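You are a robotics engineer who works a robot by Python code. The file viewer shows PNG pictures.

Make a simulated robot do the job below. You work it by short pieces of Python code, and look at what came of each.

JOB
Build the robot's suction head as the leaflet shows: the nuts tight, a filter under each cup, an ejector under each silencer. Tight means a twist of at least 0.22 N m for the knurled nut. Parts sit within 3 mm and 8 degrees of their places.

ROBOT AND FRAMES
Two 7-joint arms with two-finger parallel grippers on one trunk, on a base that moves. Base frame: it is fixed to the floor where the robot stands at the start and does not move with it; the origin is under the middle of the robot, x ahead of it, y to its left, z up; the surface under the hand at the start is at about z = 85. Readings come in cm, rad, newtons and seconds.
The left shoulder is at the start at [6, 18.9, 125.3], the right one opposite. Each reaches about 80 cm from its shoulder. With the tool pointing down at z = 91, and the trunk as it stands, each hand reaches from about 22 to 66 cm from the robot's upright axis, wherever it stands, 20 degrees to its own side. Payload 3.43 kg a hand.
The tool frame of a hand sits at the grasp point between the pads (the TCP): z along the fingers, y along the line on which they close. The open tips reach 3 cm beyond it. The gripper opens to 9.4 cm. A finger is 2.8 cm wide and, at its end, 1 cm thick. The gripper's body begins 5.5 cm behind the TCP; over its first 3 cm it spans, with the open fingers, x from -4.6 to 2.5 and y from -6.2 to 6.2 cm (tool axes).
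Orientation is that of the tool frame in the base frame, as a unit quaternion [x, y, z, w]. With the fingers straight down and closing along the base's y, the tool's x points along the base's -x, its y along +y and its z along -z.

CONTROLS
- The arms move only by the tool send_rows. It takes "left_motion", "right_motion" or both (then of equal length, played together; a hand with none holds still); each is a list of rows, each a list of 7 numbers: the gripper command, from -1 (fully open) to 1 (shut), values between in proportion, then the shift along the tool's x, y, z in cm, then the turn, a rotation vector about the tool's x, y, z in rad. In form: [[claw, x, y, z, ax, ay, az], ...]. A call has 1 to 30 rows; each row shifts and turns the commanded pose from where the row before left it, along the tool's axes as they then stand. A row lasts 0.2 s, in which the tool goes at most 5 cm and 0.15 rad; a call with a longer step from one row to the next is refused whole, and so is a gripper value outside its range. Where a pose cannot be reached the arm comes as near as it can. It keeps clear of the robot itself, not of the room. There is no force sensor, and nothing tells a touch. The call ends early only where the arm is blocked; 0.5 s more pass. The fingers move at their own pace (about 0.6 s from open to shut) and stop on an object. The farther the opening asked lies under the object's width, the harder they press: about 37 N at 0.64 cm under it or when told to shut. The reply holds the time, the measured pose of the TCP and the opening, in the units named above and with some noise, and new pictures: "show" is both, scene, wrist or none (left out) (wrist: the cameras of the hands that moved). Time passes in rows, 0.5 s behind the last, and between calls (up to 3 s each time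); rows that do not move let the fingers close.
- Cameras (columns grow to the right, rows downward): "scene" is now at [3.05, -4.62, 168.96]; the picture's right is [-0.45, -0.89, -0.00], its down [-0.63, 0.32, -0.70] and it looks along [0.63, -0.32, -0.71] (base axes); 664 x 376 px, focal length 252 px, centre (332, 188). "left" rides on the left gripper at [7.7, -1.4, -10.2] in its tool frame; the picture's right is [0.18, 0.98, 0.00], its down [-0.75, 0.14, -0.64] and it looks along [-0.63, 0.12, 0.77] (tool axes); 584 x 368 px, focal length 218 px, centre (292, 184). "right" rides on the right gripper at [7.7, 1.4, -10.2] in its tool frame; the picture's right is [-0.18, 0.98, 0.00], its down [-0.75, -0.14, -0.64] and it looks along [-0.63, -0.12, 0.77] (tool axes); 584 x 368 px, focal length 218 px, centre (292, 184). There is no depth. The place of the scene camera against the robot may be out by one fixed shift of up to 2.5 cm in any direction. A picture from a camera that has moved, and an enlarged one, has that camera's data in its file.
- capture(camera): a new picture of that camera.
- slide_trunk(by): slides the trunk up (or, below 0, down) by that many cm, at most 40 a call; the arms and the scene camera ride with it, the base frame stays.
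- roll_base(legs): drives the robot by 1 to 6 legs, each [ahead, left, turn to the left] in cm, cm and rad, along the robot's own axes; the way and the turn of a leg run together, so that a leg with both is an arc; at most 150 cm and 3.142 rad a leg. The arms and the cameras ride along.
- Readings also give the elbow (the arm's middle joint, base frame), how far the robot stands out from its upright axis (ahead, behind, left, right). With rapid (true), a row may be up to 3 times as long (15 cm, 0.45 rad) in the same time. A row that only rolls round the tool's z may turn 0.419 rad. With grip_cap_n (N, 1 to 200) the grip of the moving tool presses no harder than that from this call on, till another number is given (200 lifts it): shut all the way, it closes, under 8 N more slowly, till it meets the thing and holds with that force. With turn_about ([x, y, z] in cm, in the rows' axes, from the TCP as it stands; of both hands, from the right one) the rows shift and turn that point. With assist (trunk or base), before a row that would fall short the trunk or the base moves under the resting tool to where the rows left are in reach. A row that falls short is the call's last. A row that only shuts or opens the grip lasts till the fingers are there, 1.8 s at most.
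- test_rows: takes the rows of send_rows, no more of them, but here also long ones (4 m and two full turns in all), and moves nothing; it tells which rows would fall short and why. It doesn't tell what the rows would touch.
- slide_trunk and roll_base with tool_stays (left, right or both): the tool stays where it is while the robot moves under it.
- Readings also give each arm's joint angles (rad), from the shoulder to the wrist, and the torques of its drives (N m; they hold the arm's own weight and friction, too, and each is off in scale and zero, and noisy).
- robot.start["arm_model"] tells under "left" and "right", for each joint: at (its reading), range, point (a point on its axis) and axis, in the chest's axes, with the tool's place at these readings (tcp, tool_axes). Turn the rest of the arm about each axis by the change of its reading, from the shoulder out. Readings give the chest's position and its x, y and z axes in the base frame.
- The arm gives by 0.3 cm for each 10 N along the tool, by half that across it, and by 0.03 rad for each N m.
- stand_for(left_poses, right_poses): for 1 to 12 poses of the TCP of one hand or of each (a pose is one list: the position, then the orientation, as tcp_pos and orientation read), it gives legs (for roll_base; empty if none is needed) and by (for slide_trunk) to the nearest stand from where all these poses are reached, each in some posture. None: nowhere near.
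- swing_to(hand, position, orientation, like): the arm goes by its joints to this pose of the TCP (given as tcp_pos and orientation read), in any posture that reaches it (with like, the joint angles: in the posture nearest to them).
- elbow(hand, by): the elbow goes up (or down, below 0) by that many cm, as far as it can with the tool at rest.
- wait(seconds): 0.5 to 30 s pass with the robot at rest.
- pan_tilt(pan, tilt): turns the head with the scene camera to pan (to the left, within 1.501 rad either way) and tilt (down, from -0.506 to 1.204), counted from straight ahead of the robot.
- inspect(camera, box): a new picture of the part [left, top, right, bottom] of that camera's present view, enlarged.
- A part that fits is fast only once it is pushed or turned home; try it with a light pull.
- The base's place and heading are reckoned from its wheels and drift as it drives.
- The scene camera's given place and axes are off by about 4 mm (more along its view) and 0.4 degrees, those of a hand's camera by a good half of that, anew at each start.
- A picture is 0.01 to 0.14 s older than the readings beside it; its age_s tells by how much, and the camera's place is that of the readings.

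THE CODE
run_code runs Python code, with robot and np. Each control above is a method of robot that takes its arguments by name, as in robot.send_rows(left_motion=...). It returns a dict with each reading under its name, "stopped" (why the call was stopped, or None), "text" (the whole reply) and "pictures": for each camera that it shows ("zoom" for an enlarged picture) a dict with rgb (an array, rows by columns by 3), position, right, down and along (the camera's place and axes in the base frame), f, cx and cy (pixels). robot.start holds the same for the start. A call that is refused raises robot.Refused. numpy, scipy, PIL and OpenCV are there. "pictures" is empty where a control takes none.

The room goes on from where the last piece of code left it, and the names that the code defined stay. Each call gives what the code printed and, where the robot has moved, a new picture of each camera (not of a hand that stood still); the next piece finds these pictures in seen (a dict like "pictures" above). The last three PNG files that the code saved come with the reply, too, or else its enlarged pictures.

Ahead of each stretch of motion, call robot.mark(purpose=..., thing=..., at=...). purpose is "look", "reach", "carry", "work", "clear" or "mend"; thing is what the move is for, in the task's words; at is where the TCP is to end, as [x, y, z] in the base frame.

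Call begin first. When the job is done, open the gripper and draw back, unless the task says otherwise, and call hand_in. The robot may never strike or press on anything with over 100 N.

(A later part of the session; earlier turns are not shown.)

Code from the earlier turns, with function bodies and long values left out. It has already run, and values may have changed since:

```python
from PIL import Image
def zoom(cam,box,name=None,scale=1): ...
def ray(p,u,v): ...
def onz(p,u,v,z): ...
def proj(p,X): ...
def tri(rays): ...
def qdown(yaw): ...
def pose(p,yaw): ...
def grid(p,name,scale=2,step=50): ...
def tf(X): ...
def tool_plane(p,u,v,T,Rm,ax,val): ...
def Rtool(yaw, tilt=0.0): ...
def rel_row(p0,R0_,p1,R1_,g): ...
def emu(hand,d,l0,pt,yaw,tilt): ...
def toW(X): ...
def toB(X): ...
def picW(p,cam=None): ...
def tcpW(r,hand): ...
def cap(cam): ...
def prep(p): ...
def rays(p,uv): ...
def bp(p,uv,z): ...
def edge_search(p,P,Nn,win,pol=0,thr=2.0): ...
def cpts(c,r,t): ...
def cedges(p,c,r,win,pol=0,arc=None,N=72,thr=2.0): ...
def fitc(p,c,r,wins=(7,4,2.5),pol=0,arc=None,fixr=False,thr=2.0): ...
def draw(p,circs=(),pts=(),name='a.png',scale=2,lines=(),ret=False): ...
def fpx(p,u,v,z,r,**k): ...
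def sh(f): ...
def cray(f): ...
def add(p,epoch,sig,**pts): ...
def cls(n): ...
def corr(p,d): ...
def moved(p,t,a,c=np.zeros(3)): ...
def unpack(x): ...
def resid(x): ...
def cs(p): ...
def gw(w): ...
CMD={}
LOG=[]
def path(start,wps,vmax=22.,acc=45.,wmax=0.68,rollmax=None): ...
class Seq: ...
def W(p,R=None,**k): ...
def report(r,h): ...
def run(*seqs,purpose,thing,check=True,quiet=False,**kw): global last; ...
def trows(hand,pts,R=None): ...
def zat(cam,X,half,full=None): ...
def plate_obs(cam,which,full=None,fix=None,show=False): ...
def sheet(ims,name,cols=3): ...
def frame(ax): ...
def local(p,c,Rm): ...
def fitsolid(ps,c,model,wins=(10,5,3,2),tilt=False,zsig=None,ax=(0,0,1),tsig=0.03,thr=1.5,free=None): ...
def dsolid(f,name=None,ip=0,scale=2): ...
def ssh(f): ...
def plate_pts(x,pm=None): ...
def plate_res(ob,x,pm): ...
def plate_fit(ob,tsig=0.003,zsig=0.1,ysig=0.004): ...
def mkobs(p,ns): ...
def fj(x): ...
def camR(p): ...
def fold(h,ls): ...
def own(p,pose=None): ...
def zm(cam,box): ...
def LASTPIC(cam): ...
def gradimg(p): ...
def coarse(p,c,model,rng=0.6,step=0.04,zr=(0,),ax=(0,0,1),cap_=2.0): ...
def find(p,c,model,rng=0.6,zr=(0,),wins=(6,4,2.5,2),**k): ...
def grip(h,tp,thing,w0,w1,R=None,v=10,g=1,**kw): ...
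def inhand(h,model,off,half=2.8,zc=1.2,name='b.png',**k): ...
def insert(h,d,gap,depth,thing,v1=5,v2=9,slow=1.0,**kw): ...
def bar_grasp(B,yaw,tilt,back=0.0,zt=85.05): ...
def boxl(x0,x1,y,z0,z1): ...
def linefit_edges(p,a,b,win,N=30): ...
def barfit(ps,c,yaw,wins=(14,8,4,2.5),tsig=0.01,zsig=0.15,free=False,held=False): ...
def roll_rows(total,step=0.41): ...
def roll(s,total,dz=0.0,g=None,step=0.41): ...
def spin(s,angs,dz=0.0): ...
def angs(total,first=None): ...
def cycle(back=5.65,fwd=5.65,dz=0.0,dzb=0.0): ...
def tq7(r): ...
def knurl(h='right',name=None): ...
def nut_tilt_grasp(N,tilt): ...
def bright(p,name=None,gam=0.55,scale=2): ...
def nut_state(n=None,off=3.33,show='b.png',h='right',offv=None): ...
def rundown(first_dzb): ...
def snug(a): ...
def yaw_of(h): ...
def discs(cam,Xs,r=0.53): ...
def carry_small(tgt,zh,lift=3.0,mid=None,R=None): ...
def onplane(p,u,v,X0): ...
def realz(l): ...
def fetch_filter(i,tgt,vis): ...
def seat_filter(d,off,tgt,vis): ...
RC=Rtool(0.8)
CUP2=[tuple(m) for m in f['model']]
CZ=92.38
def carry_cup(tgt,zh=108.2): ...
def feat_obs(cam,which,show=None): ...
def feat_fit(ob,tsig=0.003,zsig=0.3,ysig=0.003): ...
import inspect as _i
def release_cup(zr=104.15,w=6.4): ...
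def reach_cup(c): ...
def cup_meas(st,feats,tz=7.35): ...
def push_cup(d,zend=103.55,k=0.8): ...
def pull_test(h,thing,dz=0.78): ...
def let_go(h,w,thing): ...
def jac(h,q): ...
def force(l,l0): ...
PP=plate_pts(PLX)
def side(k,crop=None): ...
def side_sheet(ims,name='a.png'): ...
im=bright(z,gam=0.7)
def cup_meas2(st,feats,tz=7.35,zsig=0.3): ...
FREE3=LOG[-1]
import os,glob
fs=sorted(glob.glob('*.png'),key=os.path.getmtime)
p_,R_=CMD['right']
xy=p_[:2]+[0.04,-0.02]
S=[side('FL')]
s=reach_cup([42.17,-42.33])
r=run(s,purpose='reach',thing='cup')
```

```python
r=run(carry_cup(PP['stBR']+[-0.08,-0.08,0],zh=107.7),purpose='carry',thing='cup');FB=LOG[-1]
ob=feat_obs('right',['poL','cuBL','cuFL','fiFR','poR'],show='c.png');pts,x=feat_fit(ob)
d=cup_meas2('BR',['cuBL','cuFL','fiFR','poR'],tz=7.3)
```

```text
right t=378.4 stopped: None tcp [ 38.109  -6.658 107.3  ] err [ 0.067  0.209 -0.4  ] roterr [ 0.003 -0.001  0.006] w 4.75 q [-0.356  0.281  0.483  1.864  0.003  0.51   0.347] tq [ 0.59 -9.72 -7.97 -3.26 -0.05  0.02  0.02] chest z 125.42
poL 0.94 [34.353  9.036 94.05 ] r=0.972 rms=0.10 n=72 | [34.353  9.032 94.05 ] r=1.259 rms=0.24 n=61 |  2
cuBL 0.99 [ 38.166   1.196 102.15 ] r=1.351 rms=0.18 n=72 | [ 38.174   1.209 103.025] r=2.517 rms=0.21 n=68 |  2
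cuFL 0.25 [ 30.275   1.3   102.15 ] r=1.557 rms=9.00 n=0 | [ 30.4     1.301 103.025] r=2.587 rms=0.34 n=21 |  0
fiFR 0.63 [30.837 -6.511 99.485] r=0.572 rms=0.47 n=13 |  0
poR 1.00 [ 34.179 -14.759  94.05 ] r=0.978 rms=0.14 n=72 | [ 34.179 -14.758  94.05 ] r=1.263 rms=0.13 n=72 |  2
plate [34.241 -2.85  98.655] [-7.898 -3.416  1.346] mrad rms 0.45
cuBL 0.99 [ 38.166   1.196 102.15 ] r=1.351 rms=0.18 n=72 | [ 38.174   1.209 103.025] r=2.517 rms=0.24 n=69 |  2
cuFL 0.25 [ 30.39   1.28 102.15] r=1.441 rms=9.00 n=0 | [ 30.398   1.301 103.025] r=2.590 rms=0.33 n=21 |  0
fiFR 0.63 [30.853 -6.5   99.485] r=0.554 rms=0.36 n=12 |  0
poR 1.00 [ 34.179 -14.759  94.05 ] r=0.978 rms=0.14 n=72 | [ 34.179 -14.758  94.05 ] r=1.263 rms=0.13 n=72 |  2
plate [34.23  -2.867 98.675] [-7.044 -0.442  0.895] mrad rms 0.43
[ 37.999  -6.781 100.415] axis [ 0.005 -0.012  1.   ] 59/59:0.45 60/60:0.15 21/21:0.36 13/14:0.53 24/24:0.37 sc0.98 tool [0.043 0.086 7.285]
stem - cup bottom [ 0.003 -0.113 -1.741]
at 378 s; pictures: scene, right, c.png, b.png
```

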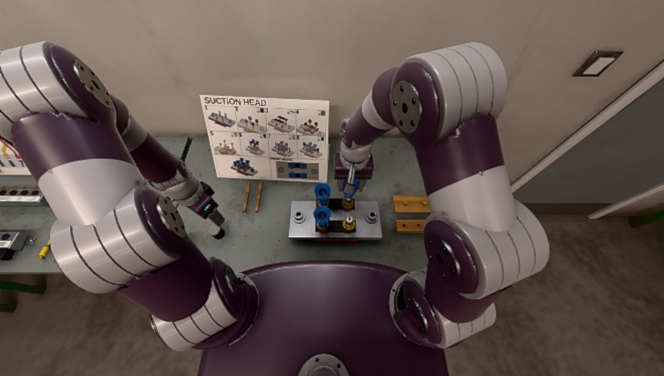

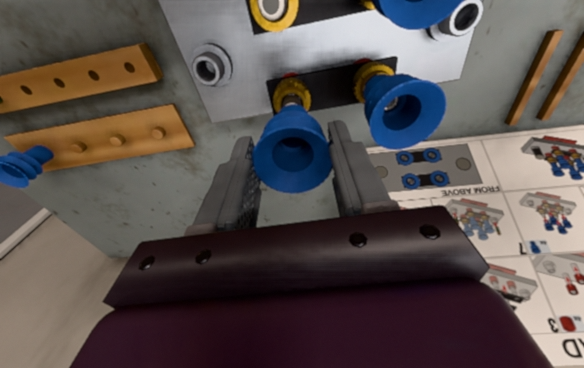

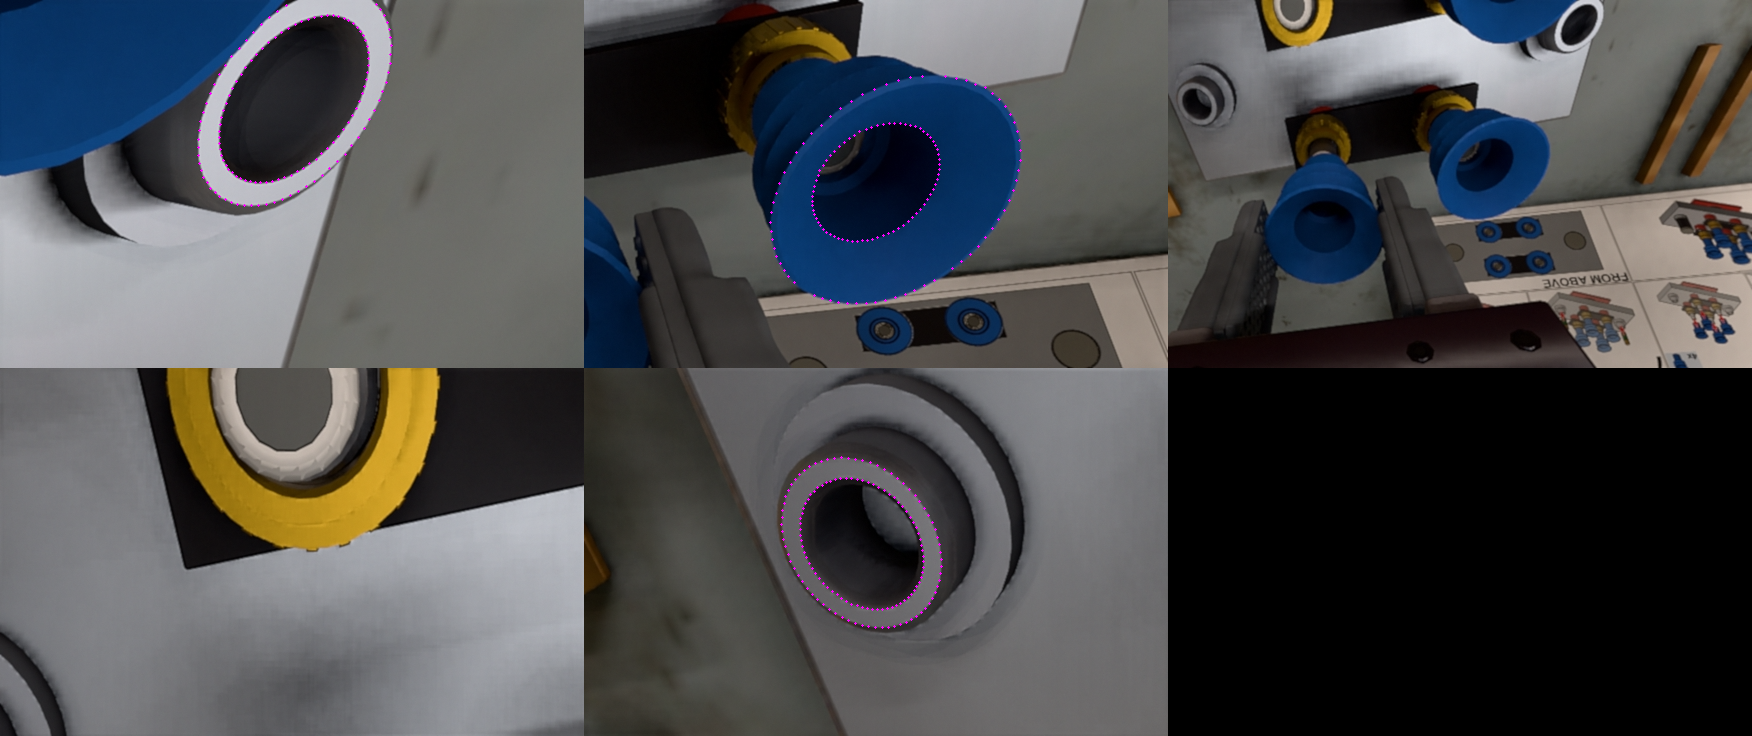

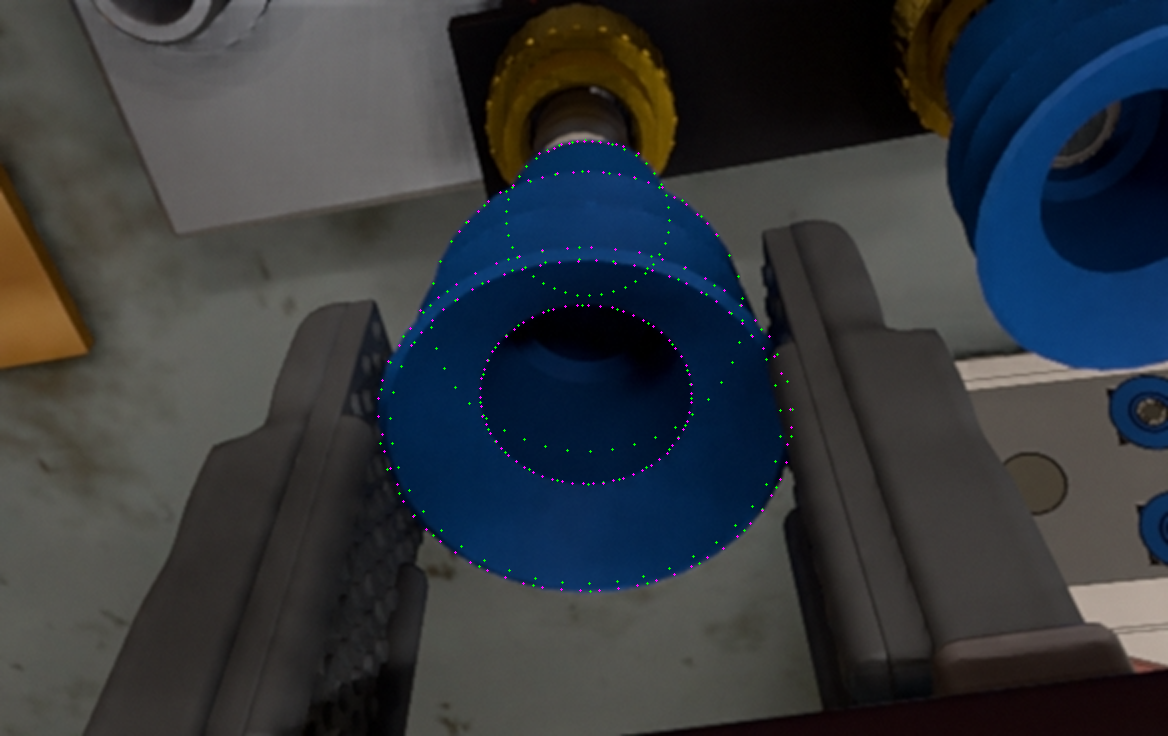

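```python
def seat_cup(d,st,feats,F0,k=0.8):
    p_,R_=CMD['right'];b=p_[:2]+k*np.array(d[:2]);zs=p_[2]+d[2]-1.555
    s=Seq('right').go(W(np.r_[b,p_[2]-0.5],b=0.2,v=5),W(np.r_[b,zs+0.5],v=4,b=0.1),W(np.r_[b,zs-0.78],v=3))
    run(s,purpose='carry',thing='cup');print('press',force(LOG[-1],F0))
    run(Seq('right').go(W(np.r_[b,zs+0.13],v=3)),purpose='work',thing='cup');print('pull',force(LOG[-1],F0))
    return cup_meas2(st,feats,tz=7.3)
d2=seat_cup(d,'BR',['cuBL','poL','poR'],FB)
side_sheet([side('BR'),side('BL')])
```

```text
right t=380.1 stopped: None tcp [ 38.181  -6.834 103.79 ] err [0.136 0.124 0.166] roterr [ 0.002 -0.006  0.008] w 4.77 q [-0.354  0.358  0.529  1.833 -0.003  0.417  0.349] tq [ 0.94 -5.79 -3.1  -1.23  0.02 -0.55  0.09] chest z 125.43
press [ -2.414  -1.782 -15.052   0.583  -1.058  -0.066]
right t=380.8 stopped: None tcp [ 38.258  -6.741 104.   ] err [ 0.214  0.217 -0.534] roterr [0.    0.    0.003] w 4.77 q [-0.354  0.349  0.529  1.841  0.003  0.421  0.346] tq [  1.91 -11.95  -8.53  -3.03  -0.21   0.18   0.13] chest z 125.23
pull [-2.997 -4.878  6.122  0.348 -0.689 -0.11 ]
cuBL 0.85 [ 38.339   1.286 102.15 ] r=1.380 rms=0.15 n=70 | [ 38.471   1.353 103.025] r=2.519 rms=0.48 n=47 |  1
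poL 0.59 [34.411  9.174 94.05 ] r=0.988 rms=0.11 n=39 | [34.412  9.172 94.05 ] r=1.275 rms=0.16 n=40 |  2
poR 0.97 [ 34.229 -14.897  94.05 ] r=0.989 rms=0.20 n=69 | [ 34.23  -14.896  94.05 ] r=1.275 rms=0.12 n=72 |  2
plate [34.257 -2.9   98.856] [-8.194 -1.152  1.559] mrad rms 0.52
[37.936 -6.923 97.321] axis [ 0.009 -0.002  1.   ] 58/58:0.38 60/60:0.16 21/21:0.55 14/14:0.14 24/24:0.20 sc0.98 tool [0.108 0.035 7.213]
stem - cup bottom [ 0.088 -0.008  1.534]
at 381 s; pictures: scene, right, b.png, a.png
```

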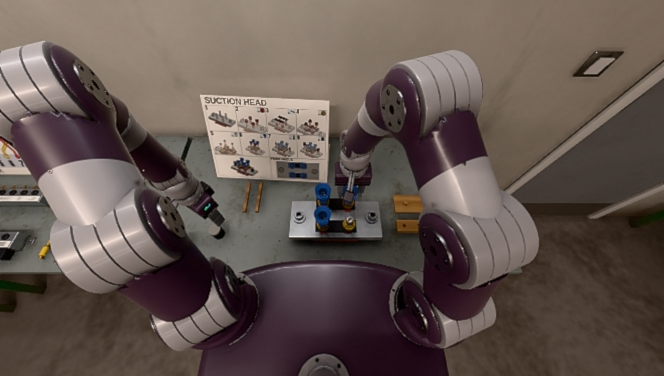

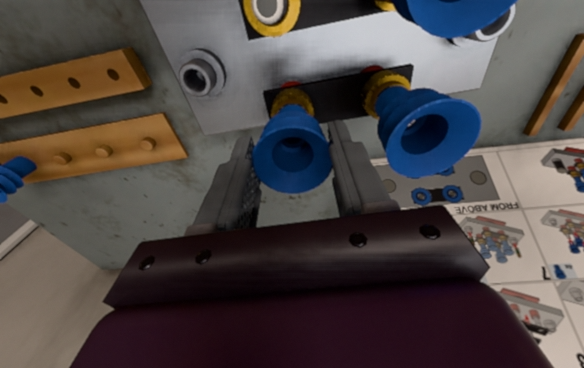

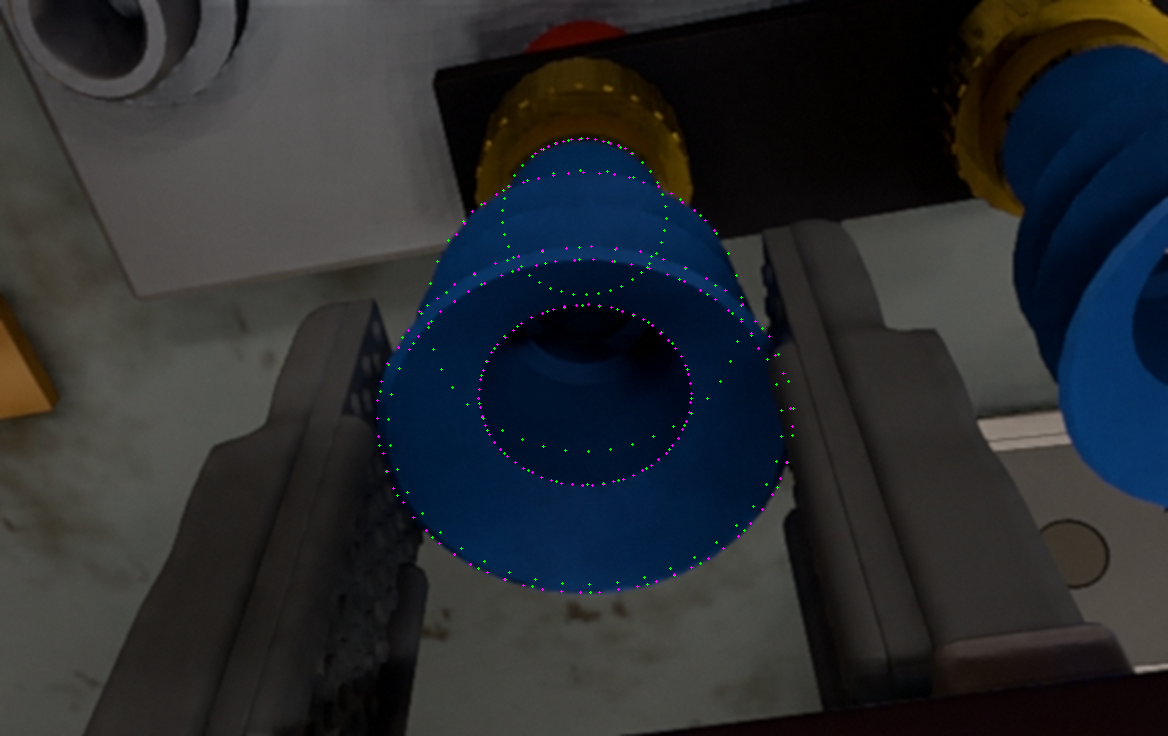

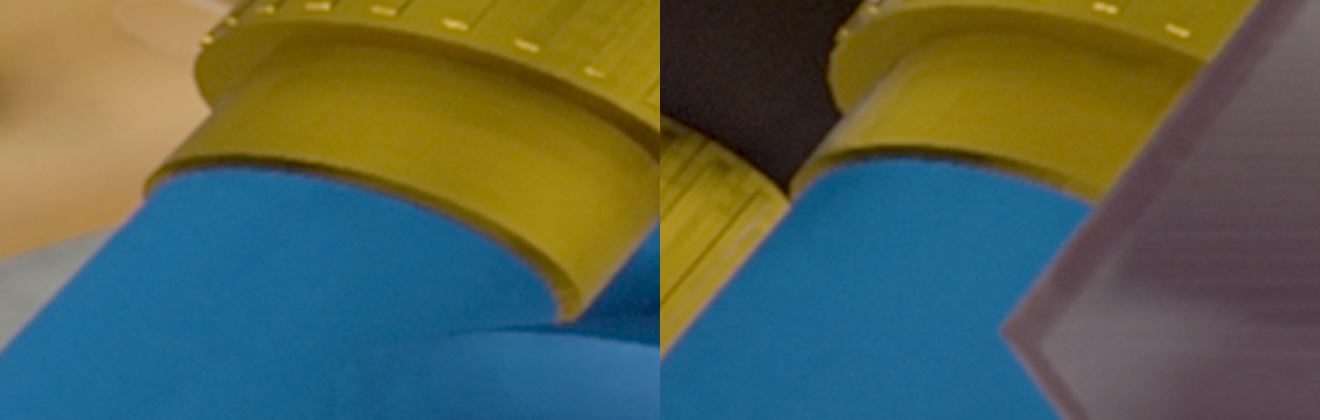

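```python
def reach_cup(c):
    p_,R_=CMD['right'];tp=np.r_[c,CZ+1.2]
    return Seq('right').go(W(np.r_[p_[:2],109.5],b=2,v=14),W(np.r_[c,103],RC,b=5,g=gw(6.4)),W(tp+[0,0,3.5],b=0.5,v=16),W(tp,v=9)).hold(1).hold(1,g=1)
let_go('right',5.7,'cup')
s=reach_cup([42.15,-49.33]);print(np.round(np.array(s.rows)[:,0],2));r=run(s,purpose='reach',thing='cup')
assert 4.6<r['right_grip_width']<4.95
f=inhand('right',CUP2,[0,0,7.3],half=4.5,zc=4.5)
side_sheet([side('BR'),side('BL')])
```

```text
right t=381.5 stopped: None tcp [ 38.274  -6.82  104.12 ] err [ 0.23   0.138 -0.414] roterr [ 0.001 -0.002  0.001] w 5.65 q [-0.353  0.349  0.524  1.838  0.002  0.429  0.347] tq [  0.17 -10.49  -8.01  -3.35  -0.02   0.06   0.08] chest z 125.28
[-0.21 -0.21 -0.36 -0.36 -0.36 -0.36 -0.36 -0.36 -0.36 -0.36 -0.36 -0.36 -0.36 -0.36 -0.36 -0.36 -0.36 -0.36  1.  ]
right t=386.8 stopped: None tcp [ 42.27  -49.286  93.08 ] err [ 0.12   0.044 -0.5  ] roterr [ 0.005 -0.006  0.004] w 4.76 q [ 0.702  0.974  0.382  1.197  0.014  0.586 -1.517] tq [  0.33 -15.65  -9.33  -3.19   0.01   0.11   0.04] chest z 125.36
held [ 42.162 -49.276  86.327] axis [0. 0. 1.] 60/60:0.46 60/60:0.22 21/21:0.36 10/14:0.68 22/22:0.79 sc0.97 tool [-0.047  0.029  7.253]
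at 387 s; pictures: scene, right, b.png, a.png
```

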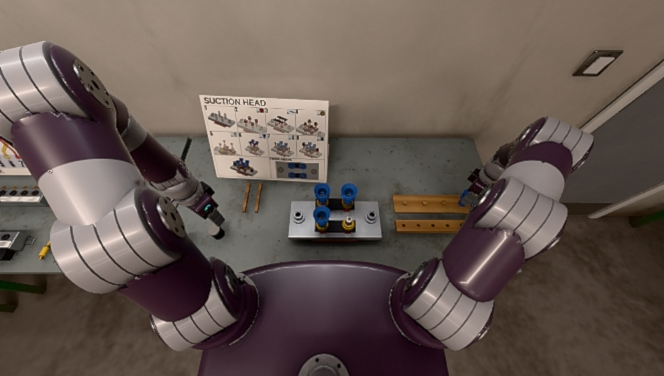

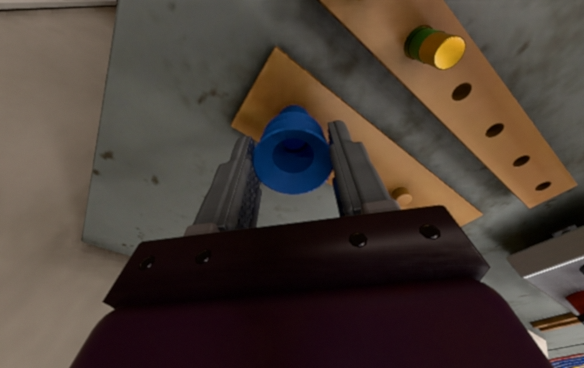

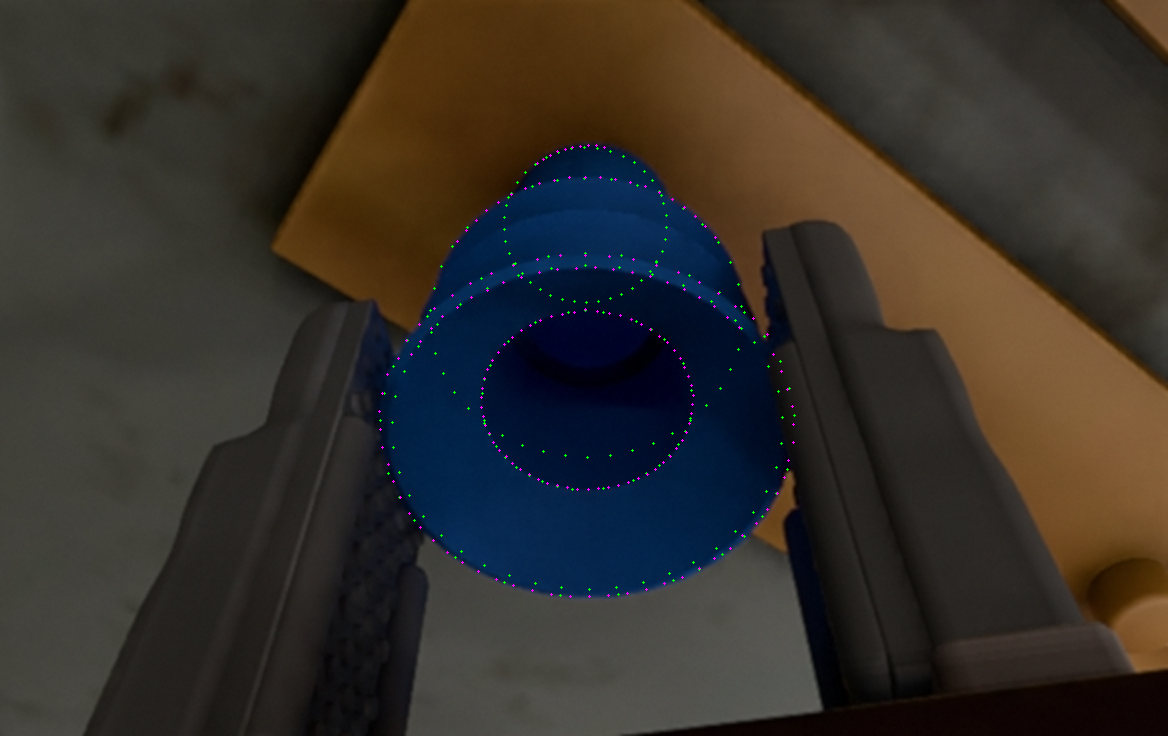

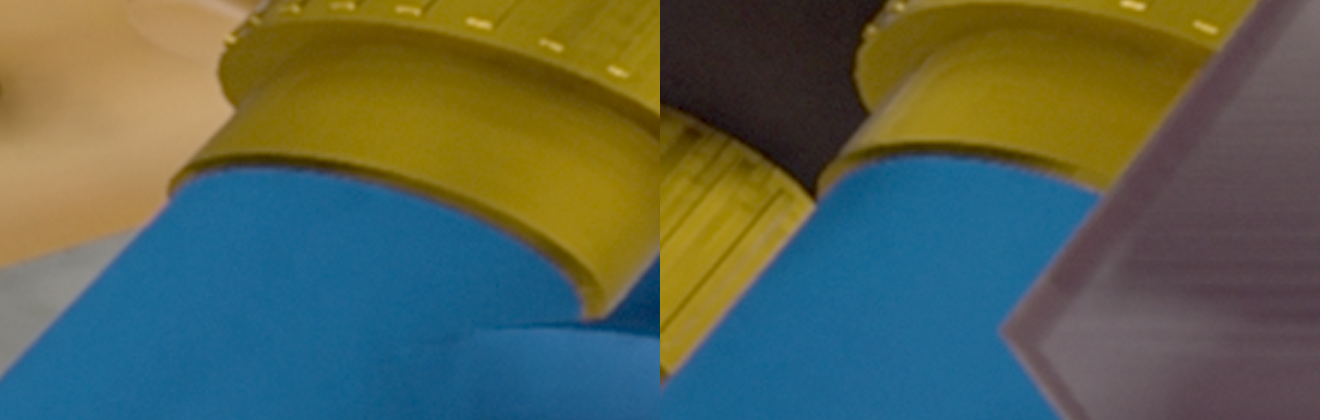

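```python
ZE=zat('right',np.array([33.19,-46.29,89.8]),2.5);bright(ZE,'a.png')
r=run(carry_cup(PP['stFR']+[-0.1,-0.1,0],zh=107.7),purpose='carry',thing='cup');FB=LOG[-1]
ob=feat_obs('right',['poL','cuBL','cuFL','cuBR','poR'],show='c.png');pts,x=feat_fit(ob)
d=cup_meas2('FR',['cuFL','cuBR','poR'],tz=7.25)
```

```text
right t=391.3 stopped: None tcp [ 30.588  -6.714 107.27 ] err [ 0.166  0.158 -0.43 ] roterr [-0.001 -0.003  0.001] w 4.76 q [-0.454  0.091  0.585  2.091 -0.007  0.372  0.457] tq [ 0.39 -7.62 -7.2  -2.36 -0.04 -0.05  0.04] chest z 125.75
poL 0.51 [34.263  9.078 94.05 ] r=0.970 rms=0.14 n=32 | [34.265  9.072 94.05 ] r=1.259 rms=0.09 n=28 |  2
cuBL 0.64 [ 38.11   1.22 102.15] r=1.342 rms=0.26 n=44 | [ 38.138   1.225 103.025] r=2.512 rms=0.42 n=31 |  2
cuFL 1.00 [ 30.465   1.258 102.15 ] r=1.348 rms=0.17 n=72 | [ 30.474   1.261 103.025] r=2.516 rms=0.46 n=66 |  1
cuBR 0.81 [ 38.067  -6.844 102.15 ] r=1.345 rms=0.22 n=60 | [ 38.094  -6.842 103.025] r=2.506 rms=0.35 n=43 |  2
poR 0.74 [ 34.143 -14.665  94.05 ] r=0.957 rms=0.28 n=45 | [ 34.138 -14.652  94.05 ] r=1.249 rms=0.16 n=50 |  2
plate [34.163 -2.819 98.595] [-4.316  1.611  4.36 ] mrad rms 0.50
cuFL 1.00 [ 30.465   1.258 102.15 ] r=1.348 rms=0.17 n=72 | [ 30.474   1.261 103.025] r=2.517 rms=0.44 n=65 |  1
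cuBR 0.81 [ 38.067  -6.845 102.15 ] r=1.345 rms=0.23 n=59 | [ 38.094  -6.842 103.025] r=2.506 rms=0.32 n=41 |  2
poR 0.74 [ 34.142 -14.666  94.05 ] r=0.956 rms=0.28 n=45 | [ 34.138 -14.652  94.05 ] r=1.250 rms=0.16 n=50 |  2
plate [34.167 -2.812 98.584] [-6.378  1.057  0.232] mrad rms 0.45
[ 30.441  -6.746 100.472] axis [ 0.008 -0.018  1.   ] 54/57:0.53 60/60:0.17 20/20:0.40 14/14:0.27 24/24:0.35 sc0.97 tool [-0.019  0.126  7.228]
stem - cup bottom [-0.099 -0.042 -1.891]
at 391 s; pictures: scene, right, a.png, c.png, b.png
```

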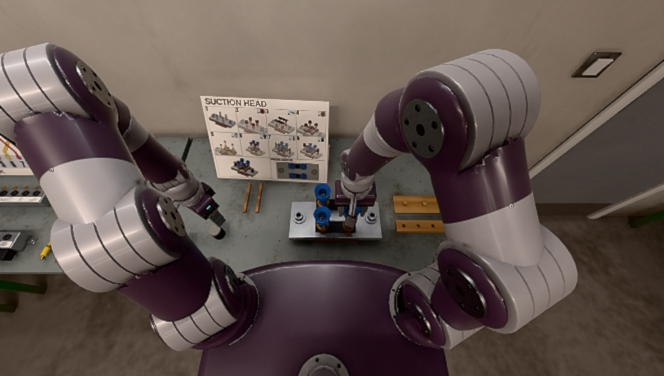

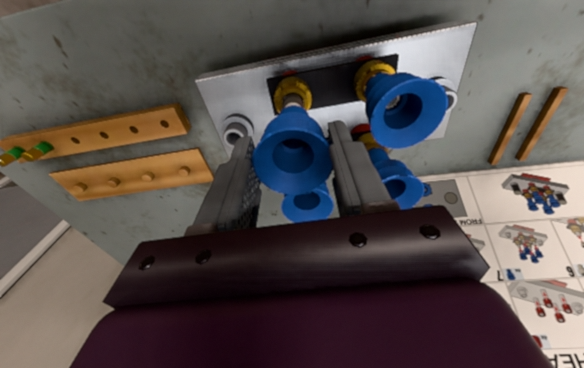

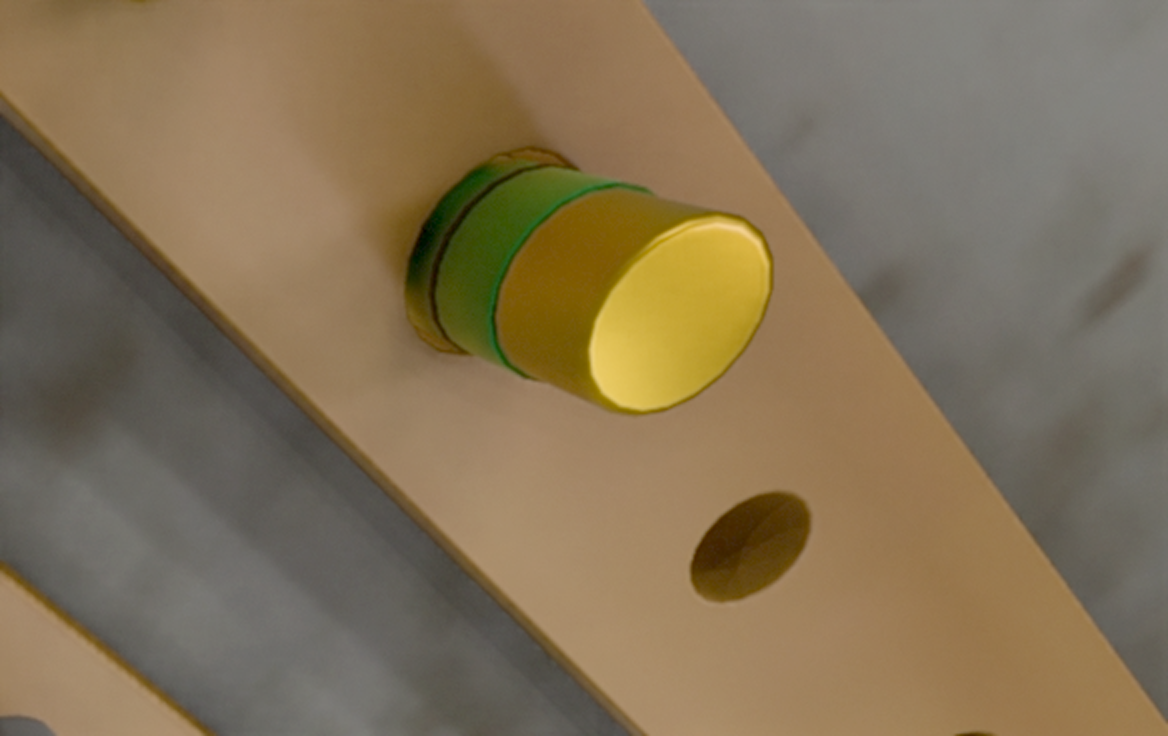

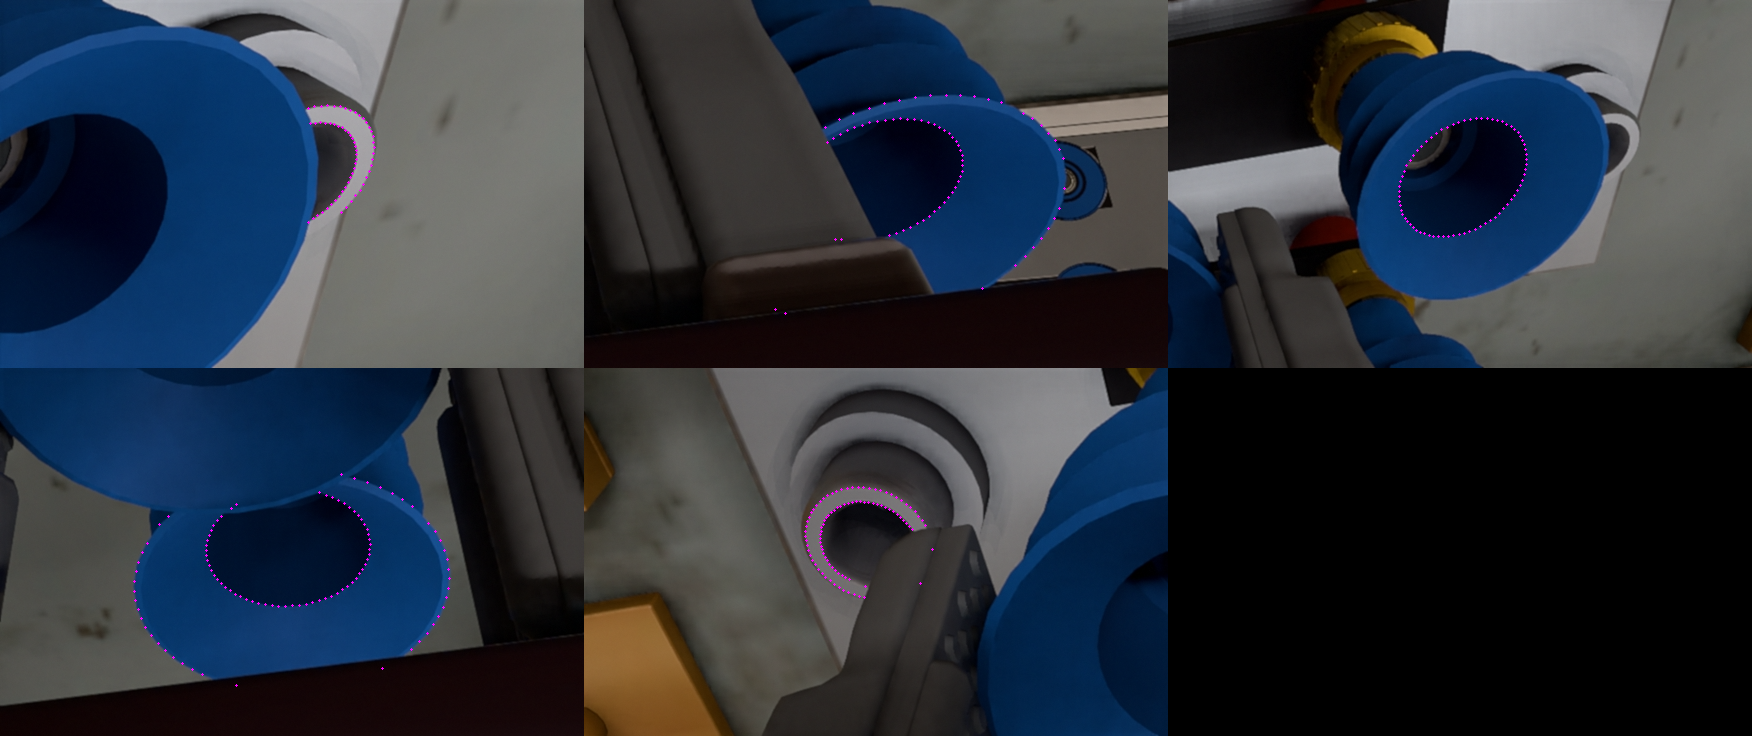

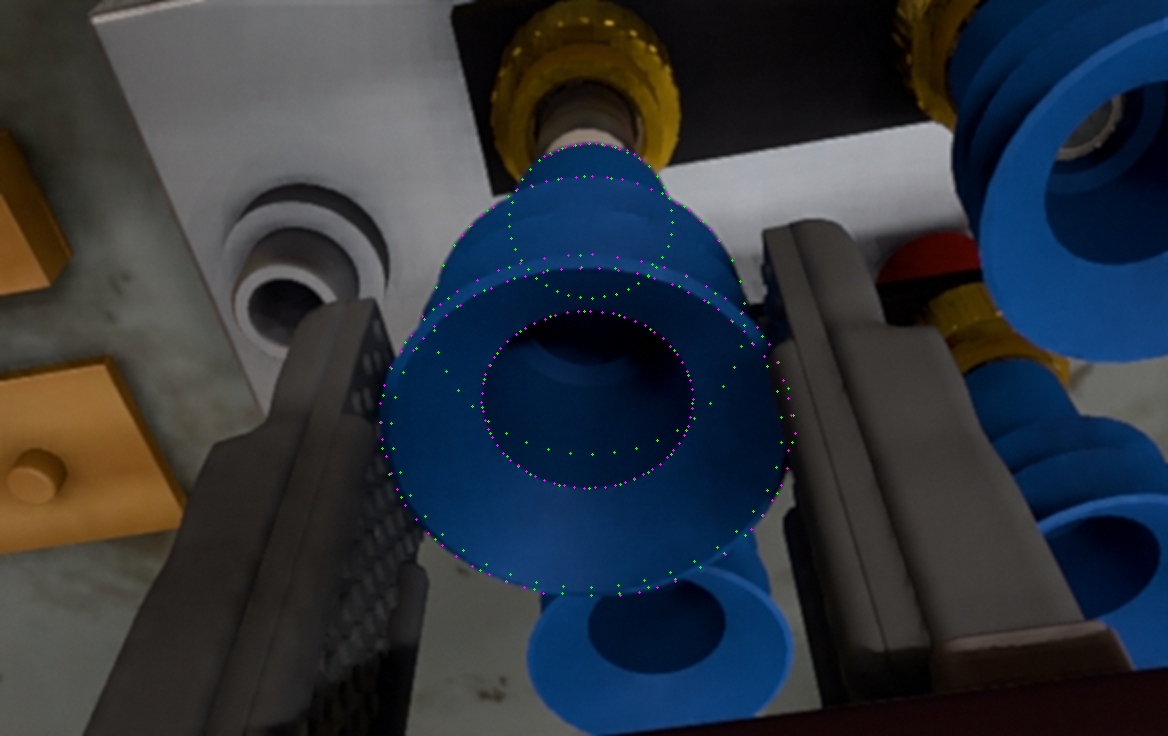

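```python
d2=seat_cup(np.array([-0.17,-0.01,-1.92]),'FR',['cuFL','poR'],FB)
print(LOG[-1]['r']['chest position'])
```

```text
right t=393.1 stopped: None tcp [ 30.541  -6.583 103.7  ] err [0.255 0.297 0.255] roterr [ 0.002 -0.01   0.003] w 4.74 q [-0.457  0.18   0.653  2.049 -0.016  0.251  0.469] tq [ 0.11 -2.71 -1.41 -0.64  0.17 -0.29  0.16] chest z 125.83
press [ -0.302   1.447 -22.101   0.15   -0.177  -0.119]
right t=393.9 stopped: None tcp [ 30.478  -6.756 103.82 ] err [ 0.192  0.125 -0.535] roterr [ 0.002 -0.006  0.003] w 4.74 q [-0.457  0.173  0.649  2.056 -0.005  0.257  0.459] tq [ 0.81 -9.62 -8.04 -2.48  0.09  0.03  0.05] chest z 125.7
pull [-1.347 -2.35   6.5    0.871  0.007 -0.004]
cuFL 0.95 [ 30.573   1.291 102.15 ] r=1.366 rms=0.18 n=68 | [ 30.595   1.305 103.025] r=2.556 rms=0.37 n=72 |  2
poR 0.64 [ 34.192 -14.835  94.05 ] r=0.965 rms=0.32 n=39 | [ 34.201 -14.797  94.05 ] r=1.284 rms=0.36 n=36 |  2
plate [34.131 -2.924 98.763] [-6.787  4.594  1.712] mrad rms 0.48
[30.22  -6.845 97.225] axis [ 0.013 -0.002  1.   ] 55/58:0.48 60/60:0.13 21/21:0.59 14/14:0.15 24/24:0.23 sc0.97 tool [0.066 0.036 7.13 ]
stem - cup bottom [ 0.084 -0.054  1.526]
[14.03, -9.56, 125.7]
at 394 s; pictures: scene, right, b.png
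```

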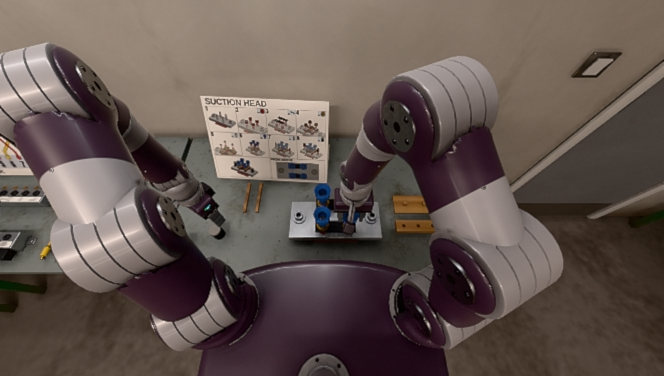

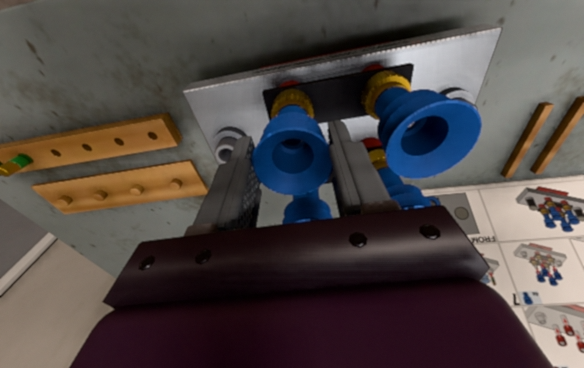

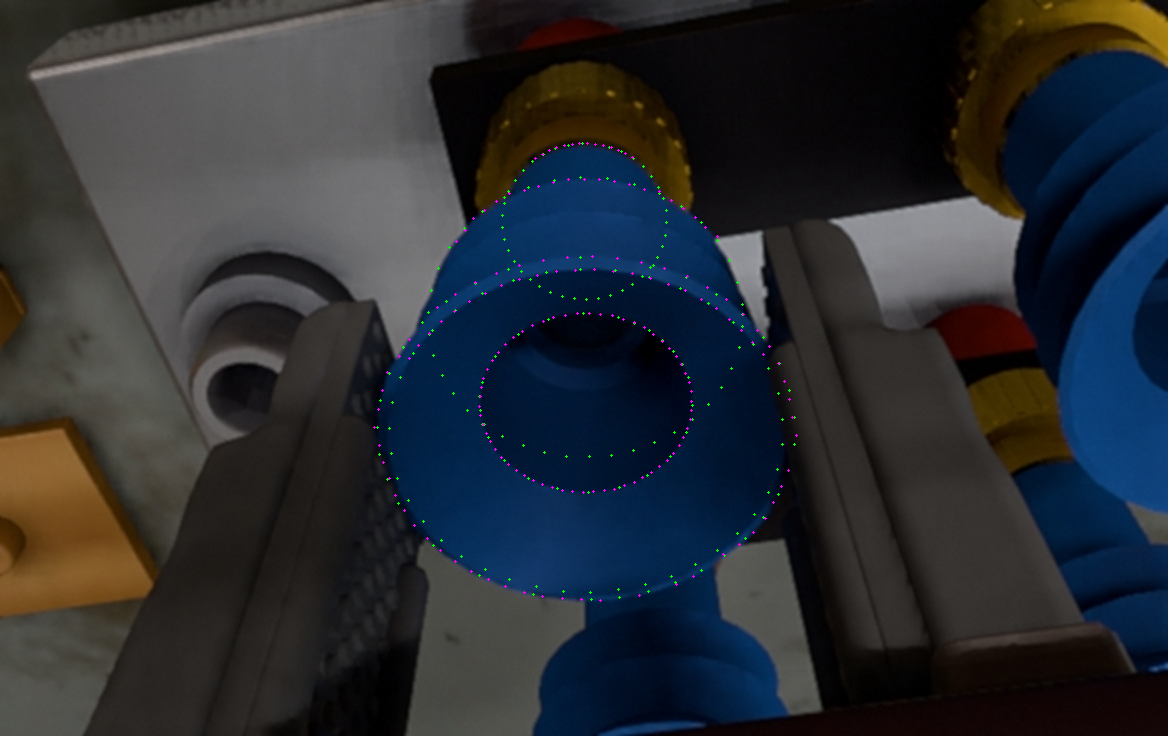

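```python
let_go('right',5.7,'cup')
p_,R_=CMD['right'];E1=np.array([33.17,-46.29])
s=Seq('right').go(W(np.r_[p_[:2],109.5],b=2,v=14),W(np.r_[p_[0]+0.5,p_[1]-7,108.8],b=2),W(np.r_[E1,101],b=5,g=gw(3.2)),W(np.r_[E1,94.8],v=12))
print(np.round(np.array(s.rows),2))
r=run(s,purpose='reach',thing='ejector')
ZE2=zat('right',np.array([33.19,-46.29,89.3]),2.2);bright(ZE2,'a.png')
ZE3=zat('right',np.array([33.19,-51.29,89.3]),2.2);bright(ZE3,'b.png')
zs=zat('scene',PP['stBL']+[-4,-4,0],14);bright(zs,'c.png')
```

```text
right t=394.5 stopped: None tcp [ 30.518  -6.787 104.03 ] err [ 0.232  0.093 -0.325] roterr [ 0.001 -0.004  0.003] w 5.64 q [-0.456  0.171  0.648  2.056 -0.005  0.262  0.456] tq [ 0.15 -7.33 -7.35 -2.58 -0.1   0.05  0.06] chest z 125.74
[[-0.21  0.    0.   -0.87  0.    0.    0.  ]
 [-0.21 -0.   -0.01 -2.46  0.    0.    0.  ]
 [-0.21 -0.14 -2.02 -1.61  0.    0.    0.  ]
 [-0.21 -0.3  -4.18  0.44  0.    0.    0.  ]
 [ 0.32 -0.31 -4.23  0.88  0.    0.    0.  ]
 [ 0.32 -0.31 -4.2   1.01  0.    0.    0.  ]
 [ 0.32 -0.31 -4.2   1.01  0.    0.    0.  ]
 [ 0.32 -0.31 -4.2   1.01  0.    0.    0.  ]
 [ 0.32 -0.31 -4.2   1.01  0.    0.    0.  ]
 [ 0.32 -0.31 -4.2   1.01  0.    0.    0.  ]
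 [ 0.32 -0.31 -4.17  1.07  0.    0.    0.  ]
 [ 0.32 -0.19 -2.6   1.82  0.    0.    0.  ]
 [ 0.32 -0.07 -0.99  2.12  0.    0.    0.  ]
 [ 0.32 -0.01 -0.2   2.24  0.    0.    0.  ]
 [ 0.32  0.    0.    0.87  0.    0.    0.  ]]
right t=398.7 stopped: None tcp [ 33.419 -46.306  94.27 ] err [ 0.249 -0.016 -0.53 ] roterr [ 0.003 -0.003  0.003] w 3.15 q [ 0.787  0.695  0.583  1.522  0.012  0.342 -0.803] tq [ -0.28 -13.    -8.11  -2.42  -0.02  -0.07   0.02] chest z 125.66
at 399 s; pictures: scene, right, a.png, b.png, c.png
```

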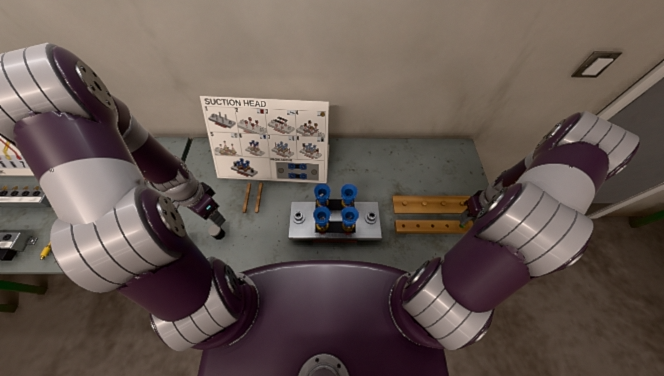

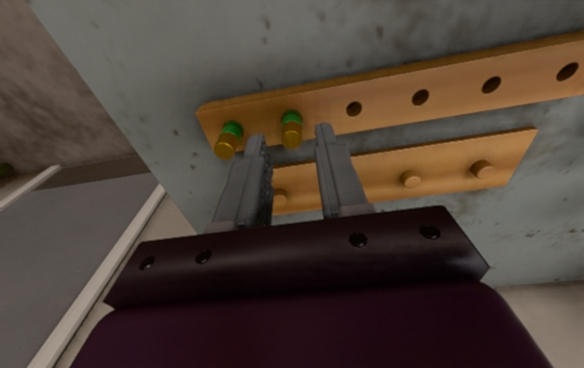

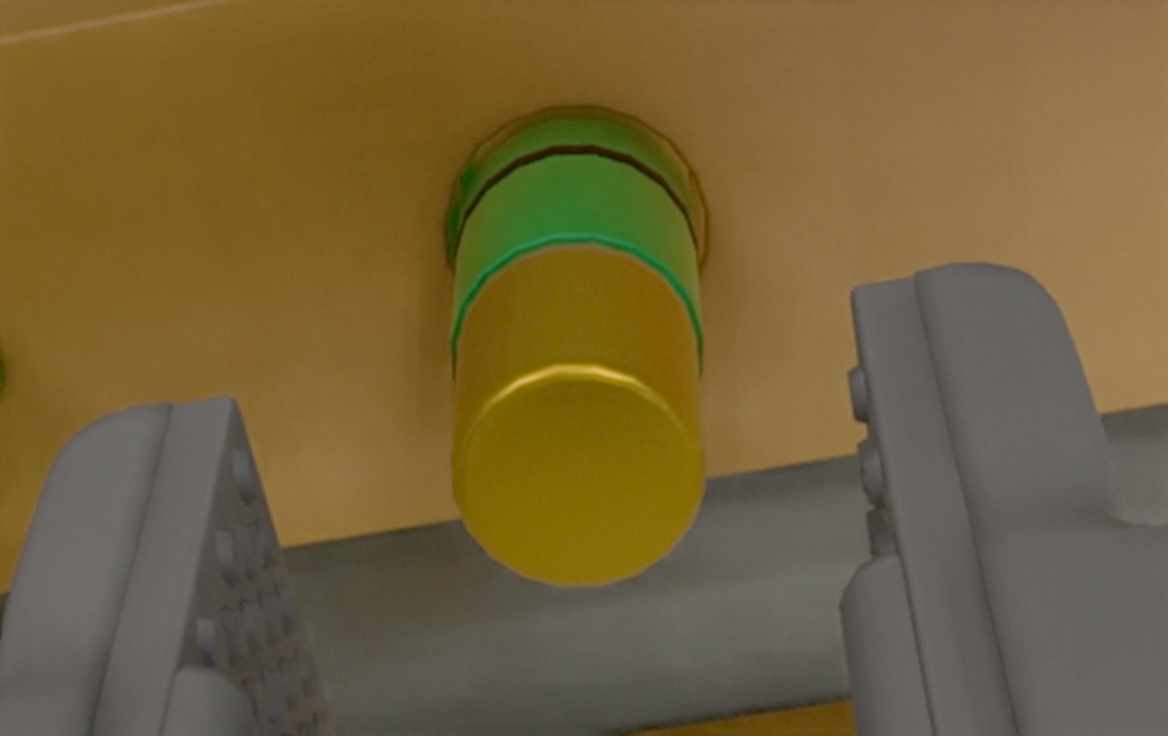

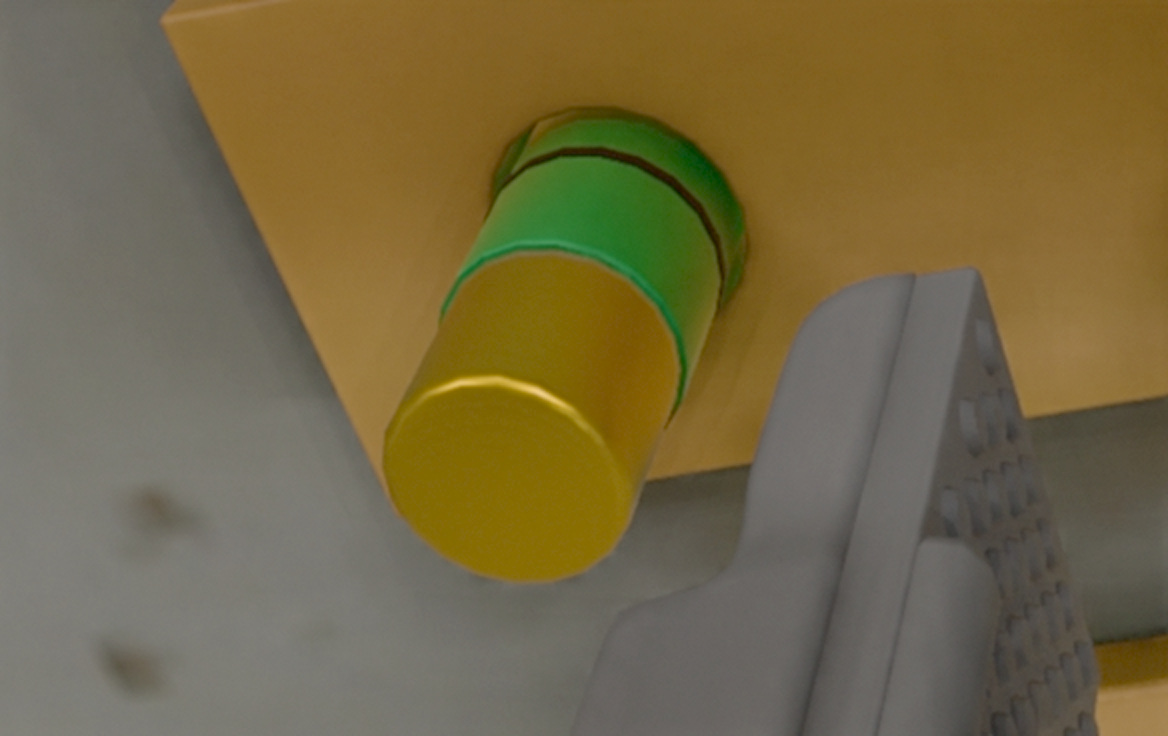

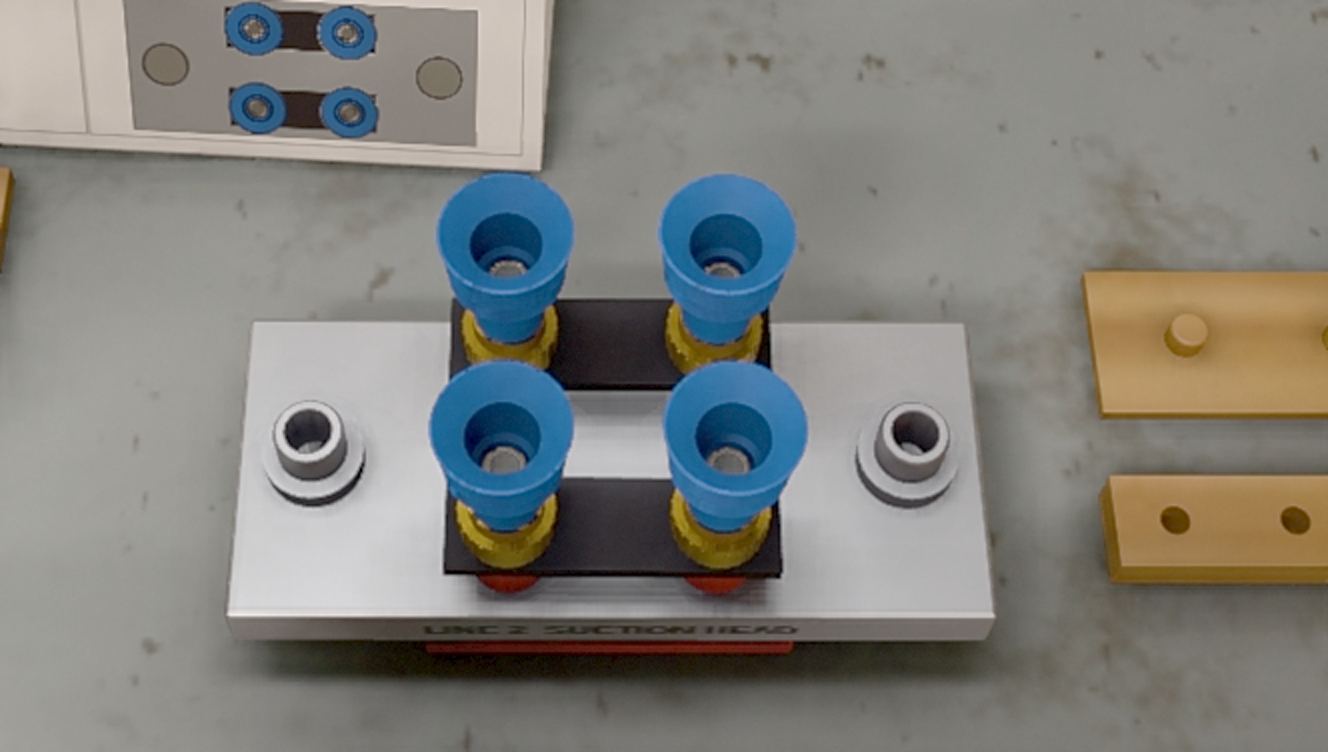

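```python
hs=[]
for y in (-41.29,-36.29,-31.29):
    X=np.array([33.17,y,87.7]);z=zat('right',X,1.5);c,sc=coarse(z,X,[(0,0.6,0,None)],0.6);ff=fitc(z,c,0.6,wins=(5,3,2));print(sh(ff));hs.append(ff['c'] if 'c' in ff else None)
print(np.diff(hs,axis=0))
for z,y in ((ZE2,-46.29),(ZE3,-51.29)):
    for zt in (90.95,):
        X=np.array([33.17,y,zt]);c,sc=coarse(z,X,[(0,0.73,0,(1.2,5.1))],0.6);print(c,sc)
        md=[(0,0.73,0,(1.3,5.0)),(-1.35,0.74,0,(-1.2,1.2)),(-2.7,0.8,0,(-1.1,1.1)),(-3.3,0.92,0,(-1.7,1.7))]
        f=fitsolid(z,c,md,wins=(7,4,2.5),zsig=0.01,free=[(0,1),(1,0),(2,0),(3,0),(3,1)]);print(ssh(f),np.round(np.array([m[:2] for m in f['model']],float),3).tolist());dsolid(f,'a.png' if z is ZE2 else 'b.png')
```

```text
[ 33.023 -41.303  87.7  ] r=0.623 rms=0.39 n=69
[ 33.044 -36.312  87.7  ] r=0.624 rms=0.34 n=72
[ 33.068 -31.333  87.7  ] r=0.624 rms=0.27 n=72
[[0.021 4.99  0.   ]
 [0.024 4.979 0.   ]]
[ 33.05 -46.29  90.95] 0.9693601006470466
[ 33.04  -46.306  90.952] axis [0. 0. 1.] 44/44:0.51 28/28:0.50 26/26:0.28 37/40:0.42 [[0.0, 0.742], [-1.566, 0.74], [-2.783, 0.8], [-3.354, 0.913]]
[ 33.01 -51.33  90.95] 0.9966138353378863
[ 33.02  -51.346  90.951] axis [0. 0. 1.] 44/44:0.34 27/28:0.50 26/26:0.21 37/40:0.65 [[0.0, 0.74], [-1.564, 0.74], [-2.796, 0.8], [-3.338, 0.913]]
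at 399 s; pictures: a.png, b.png
```

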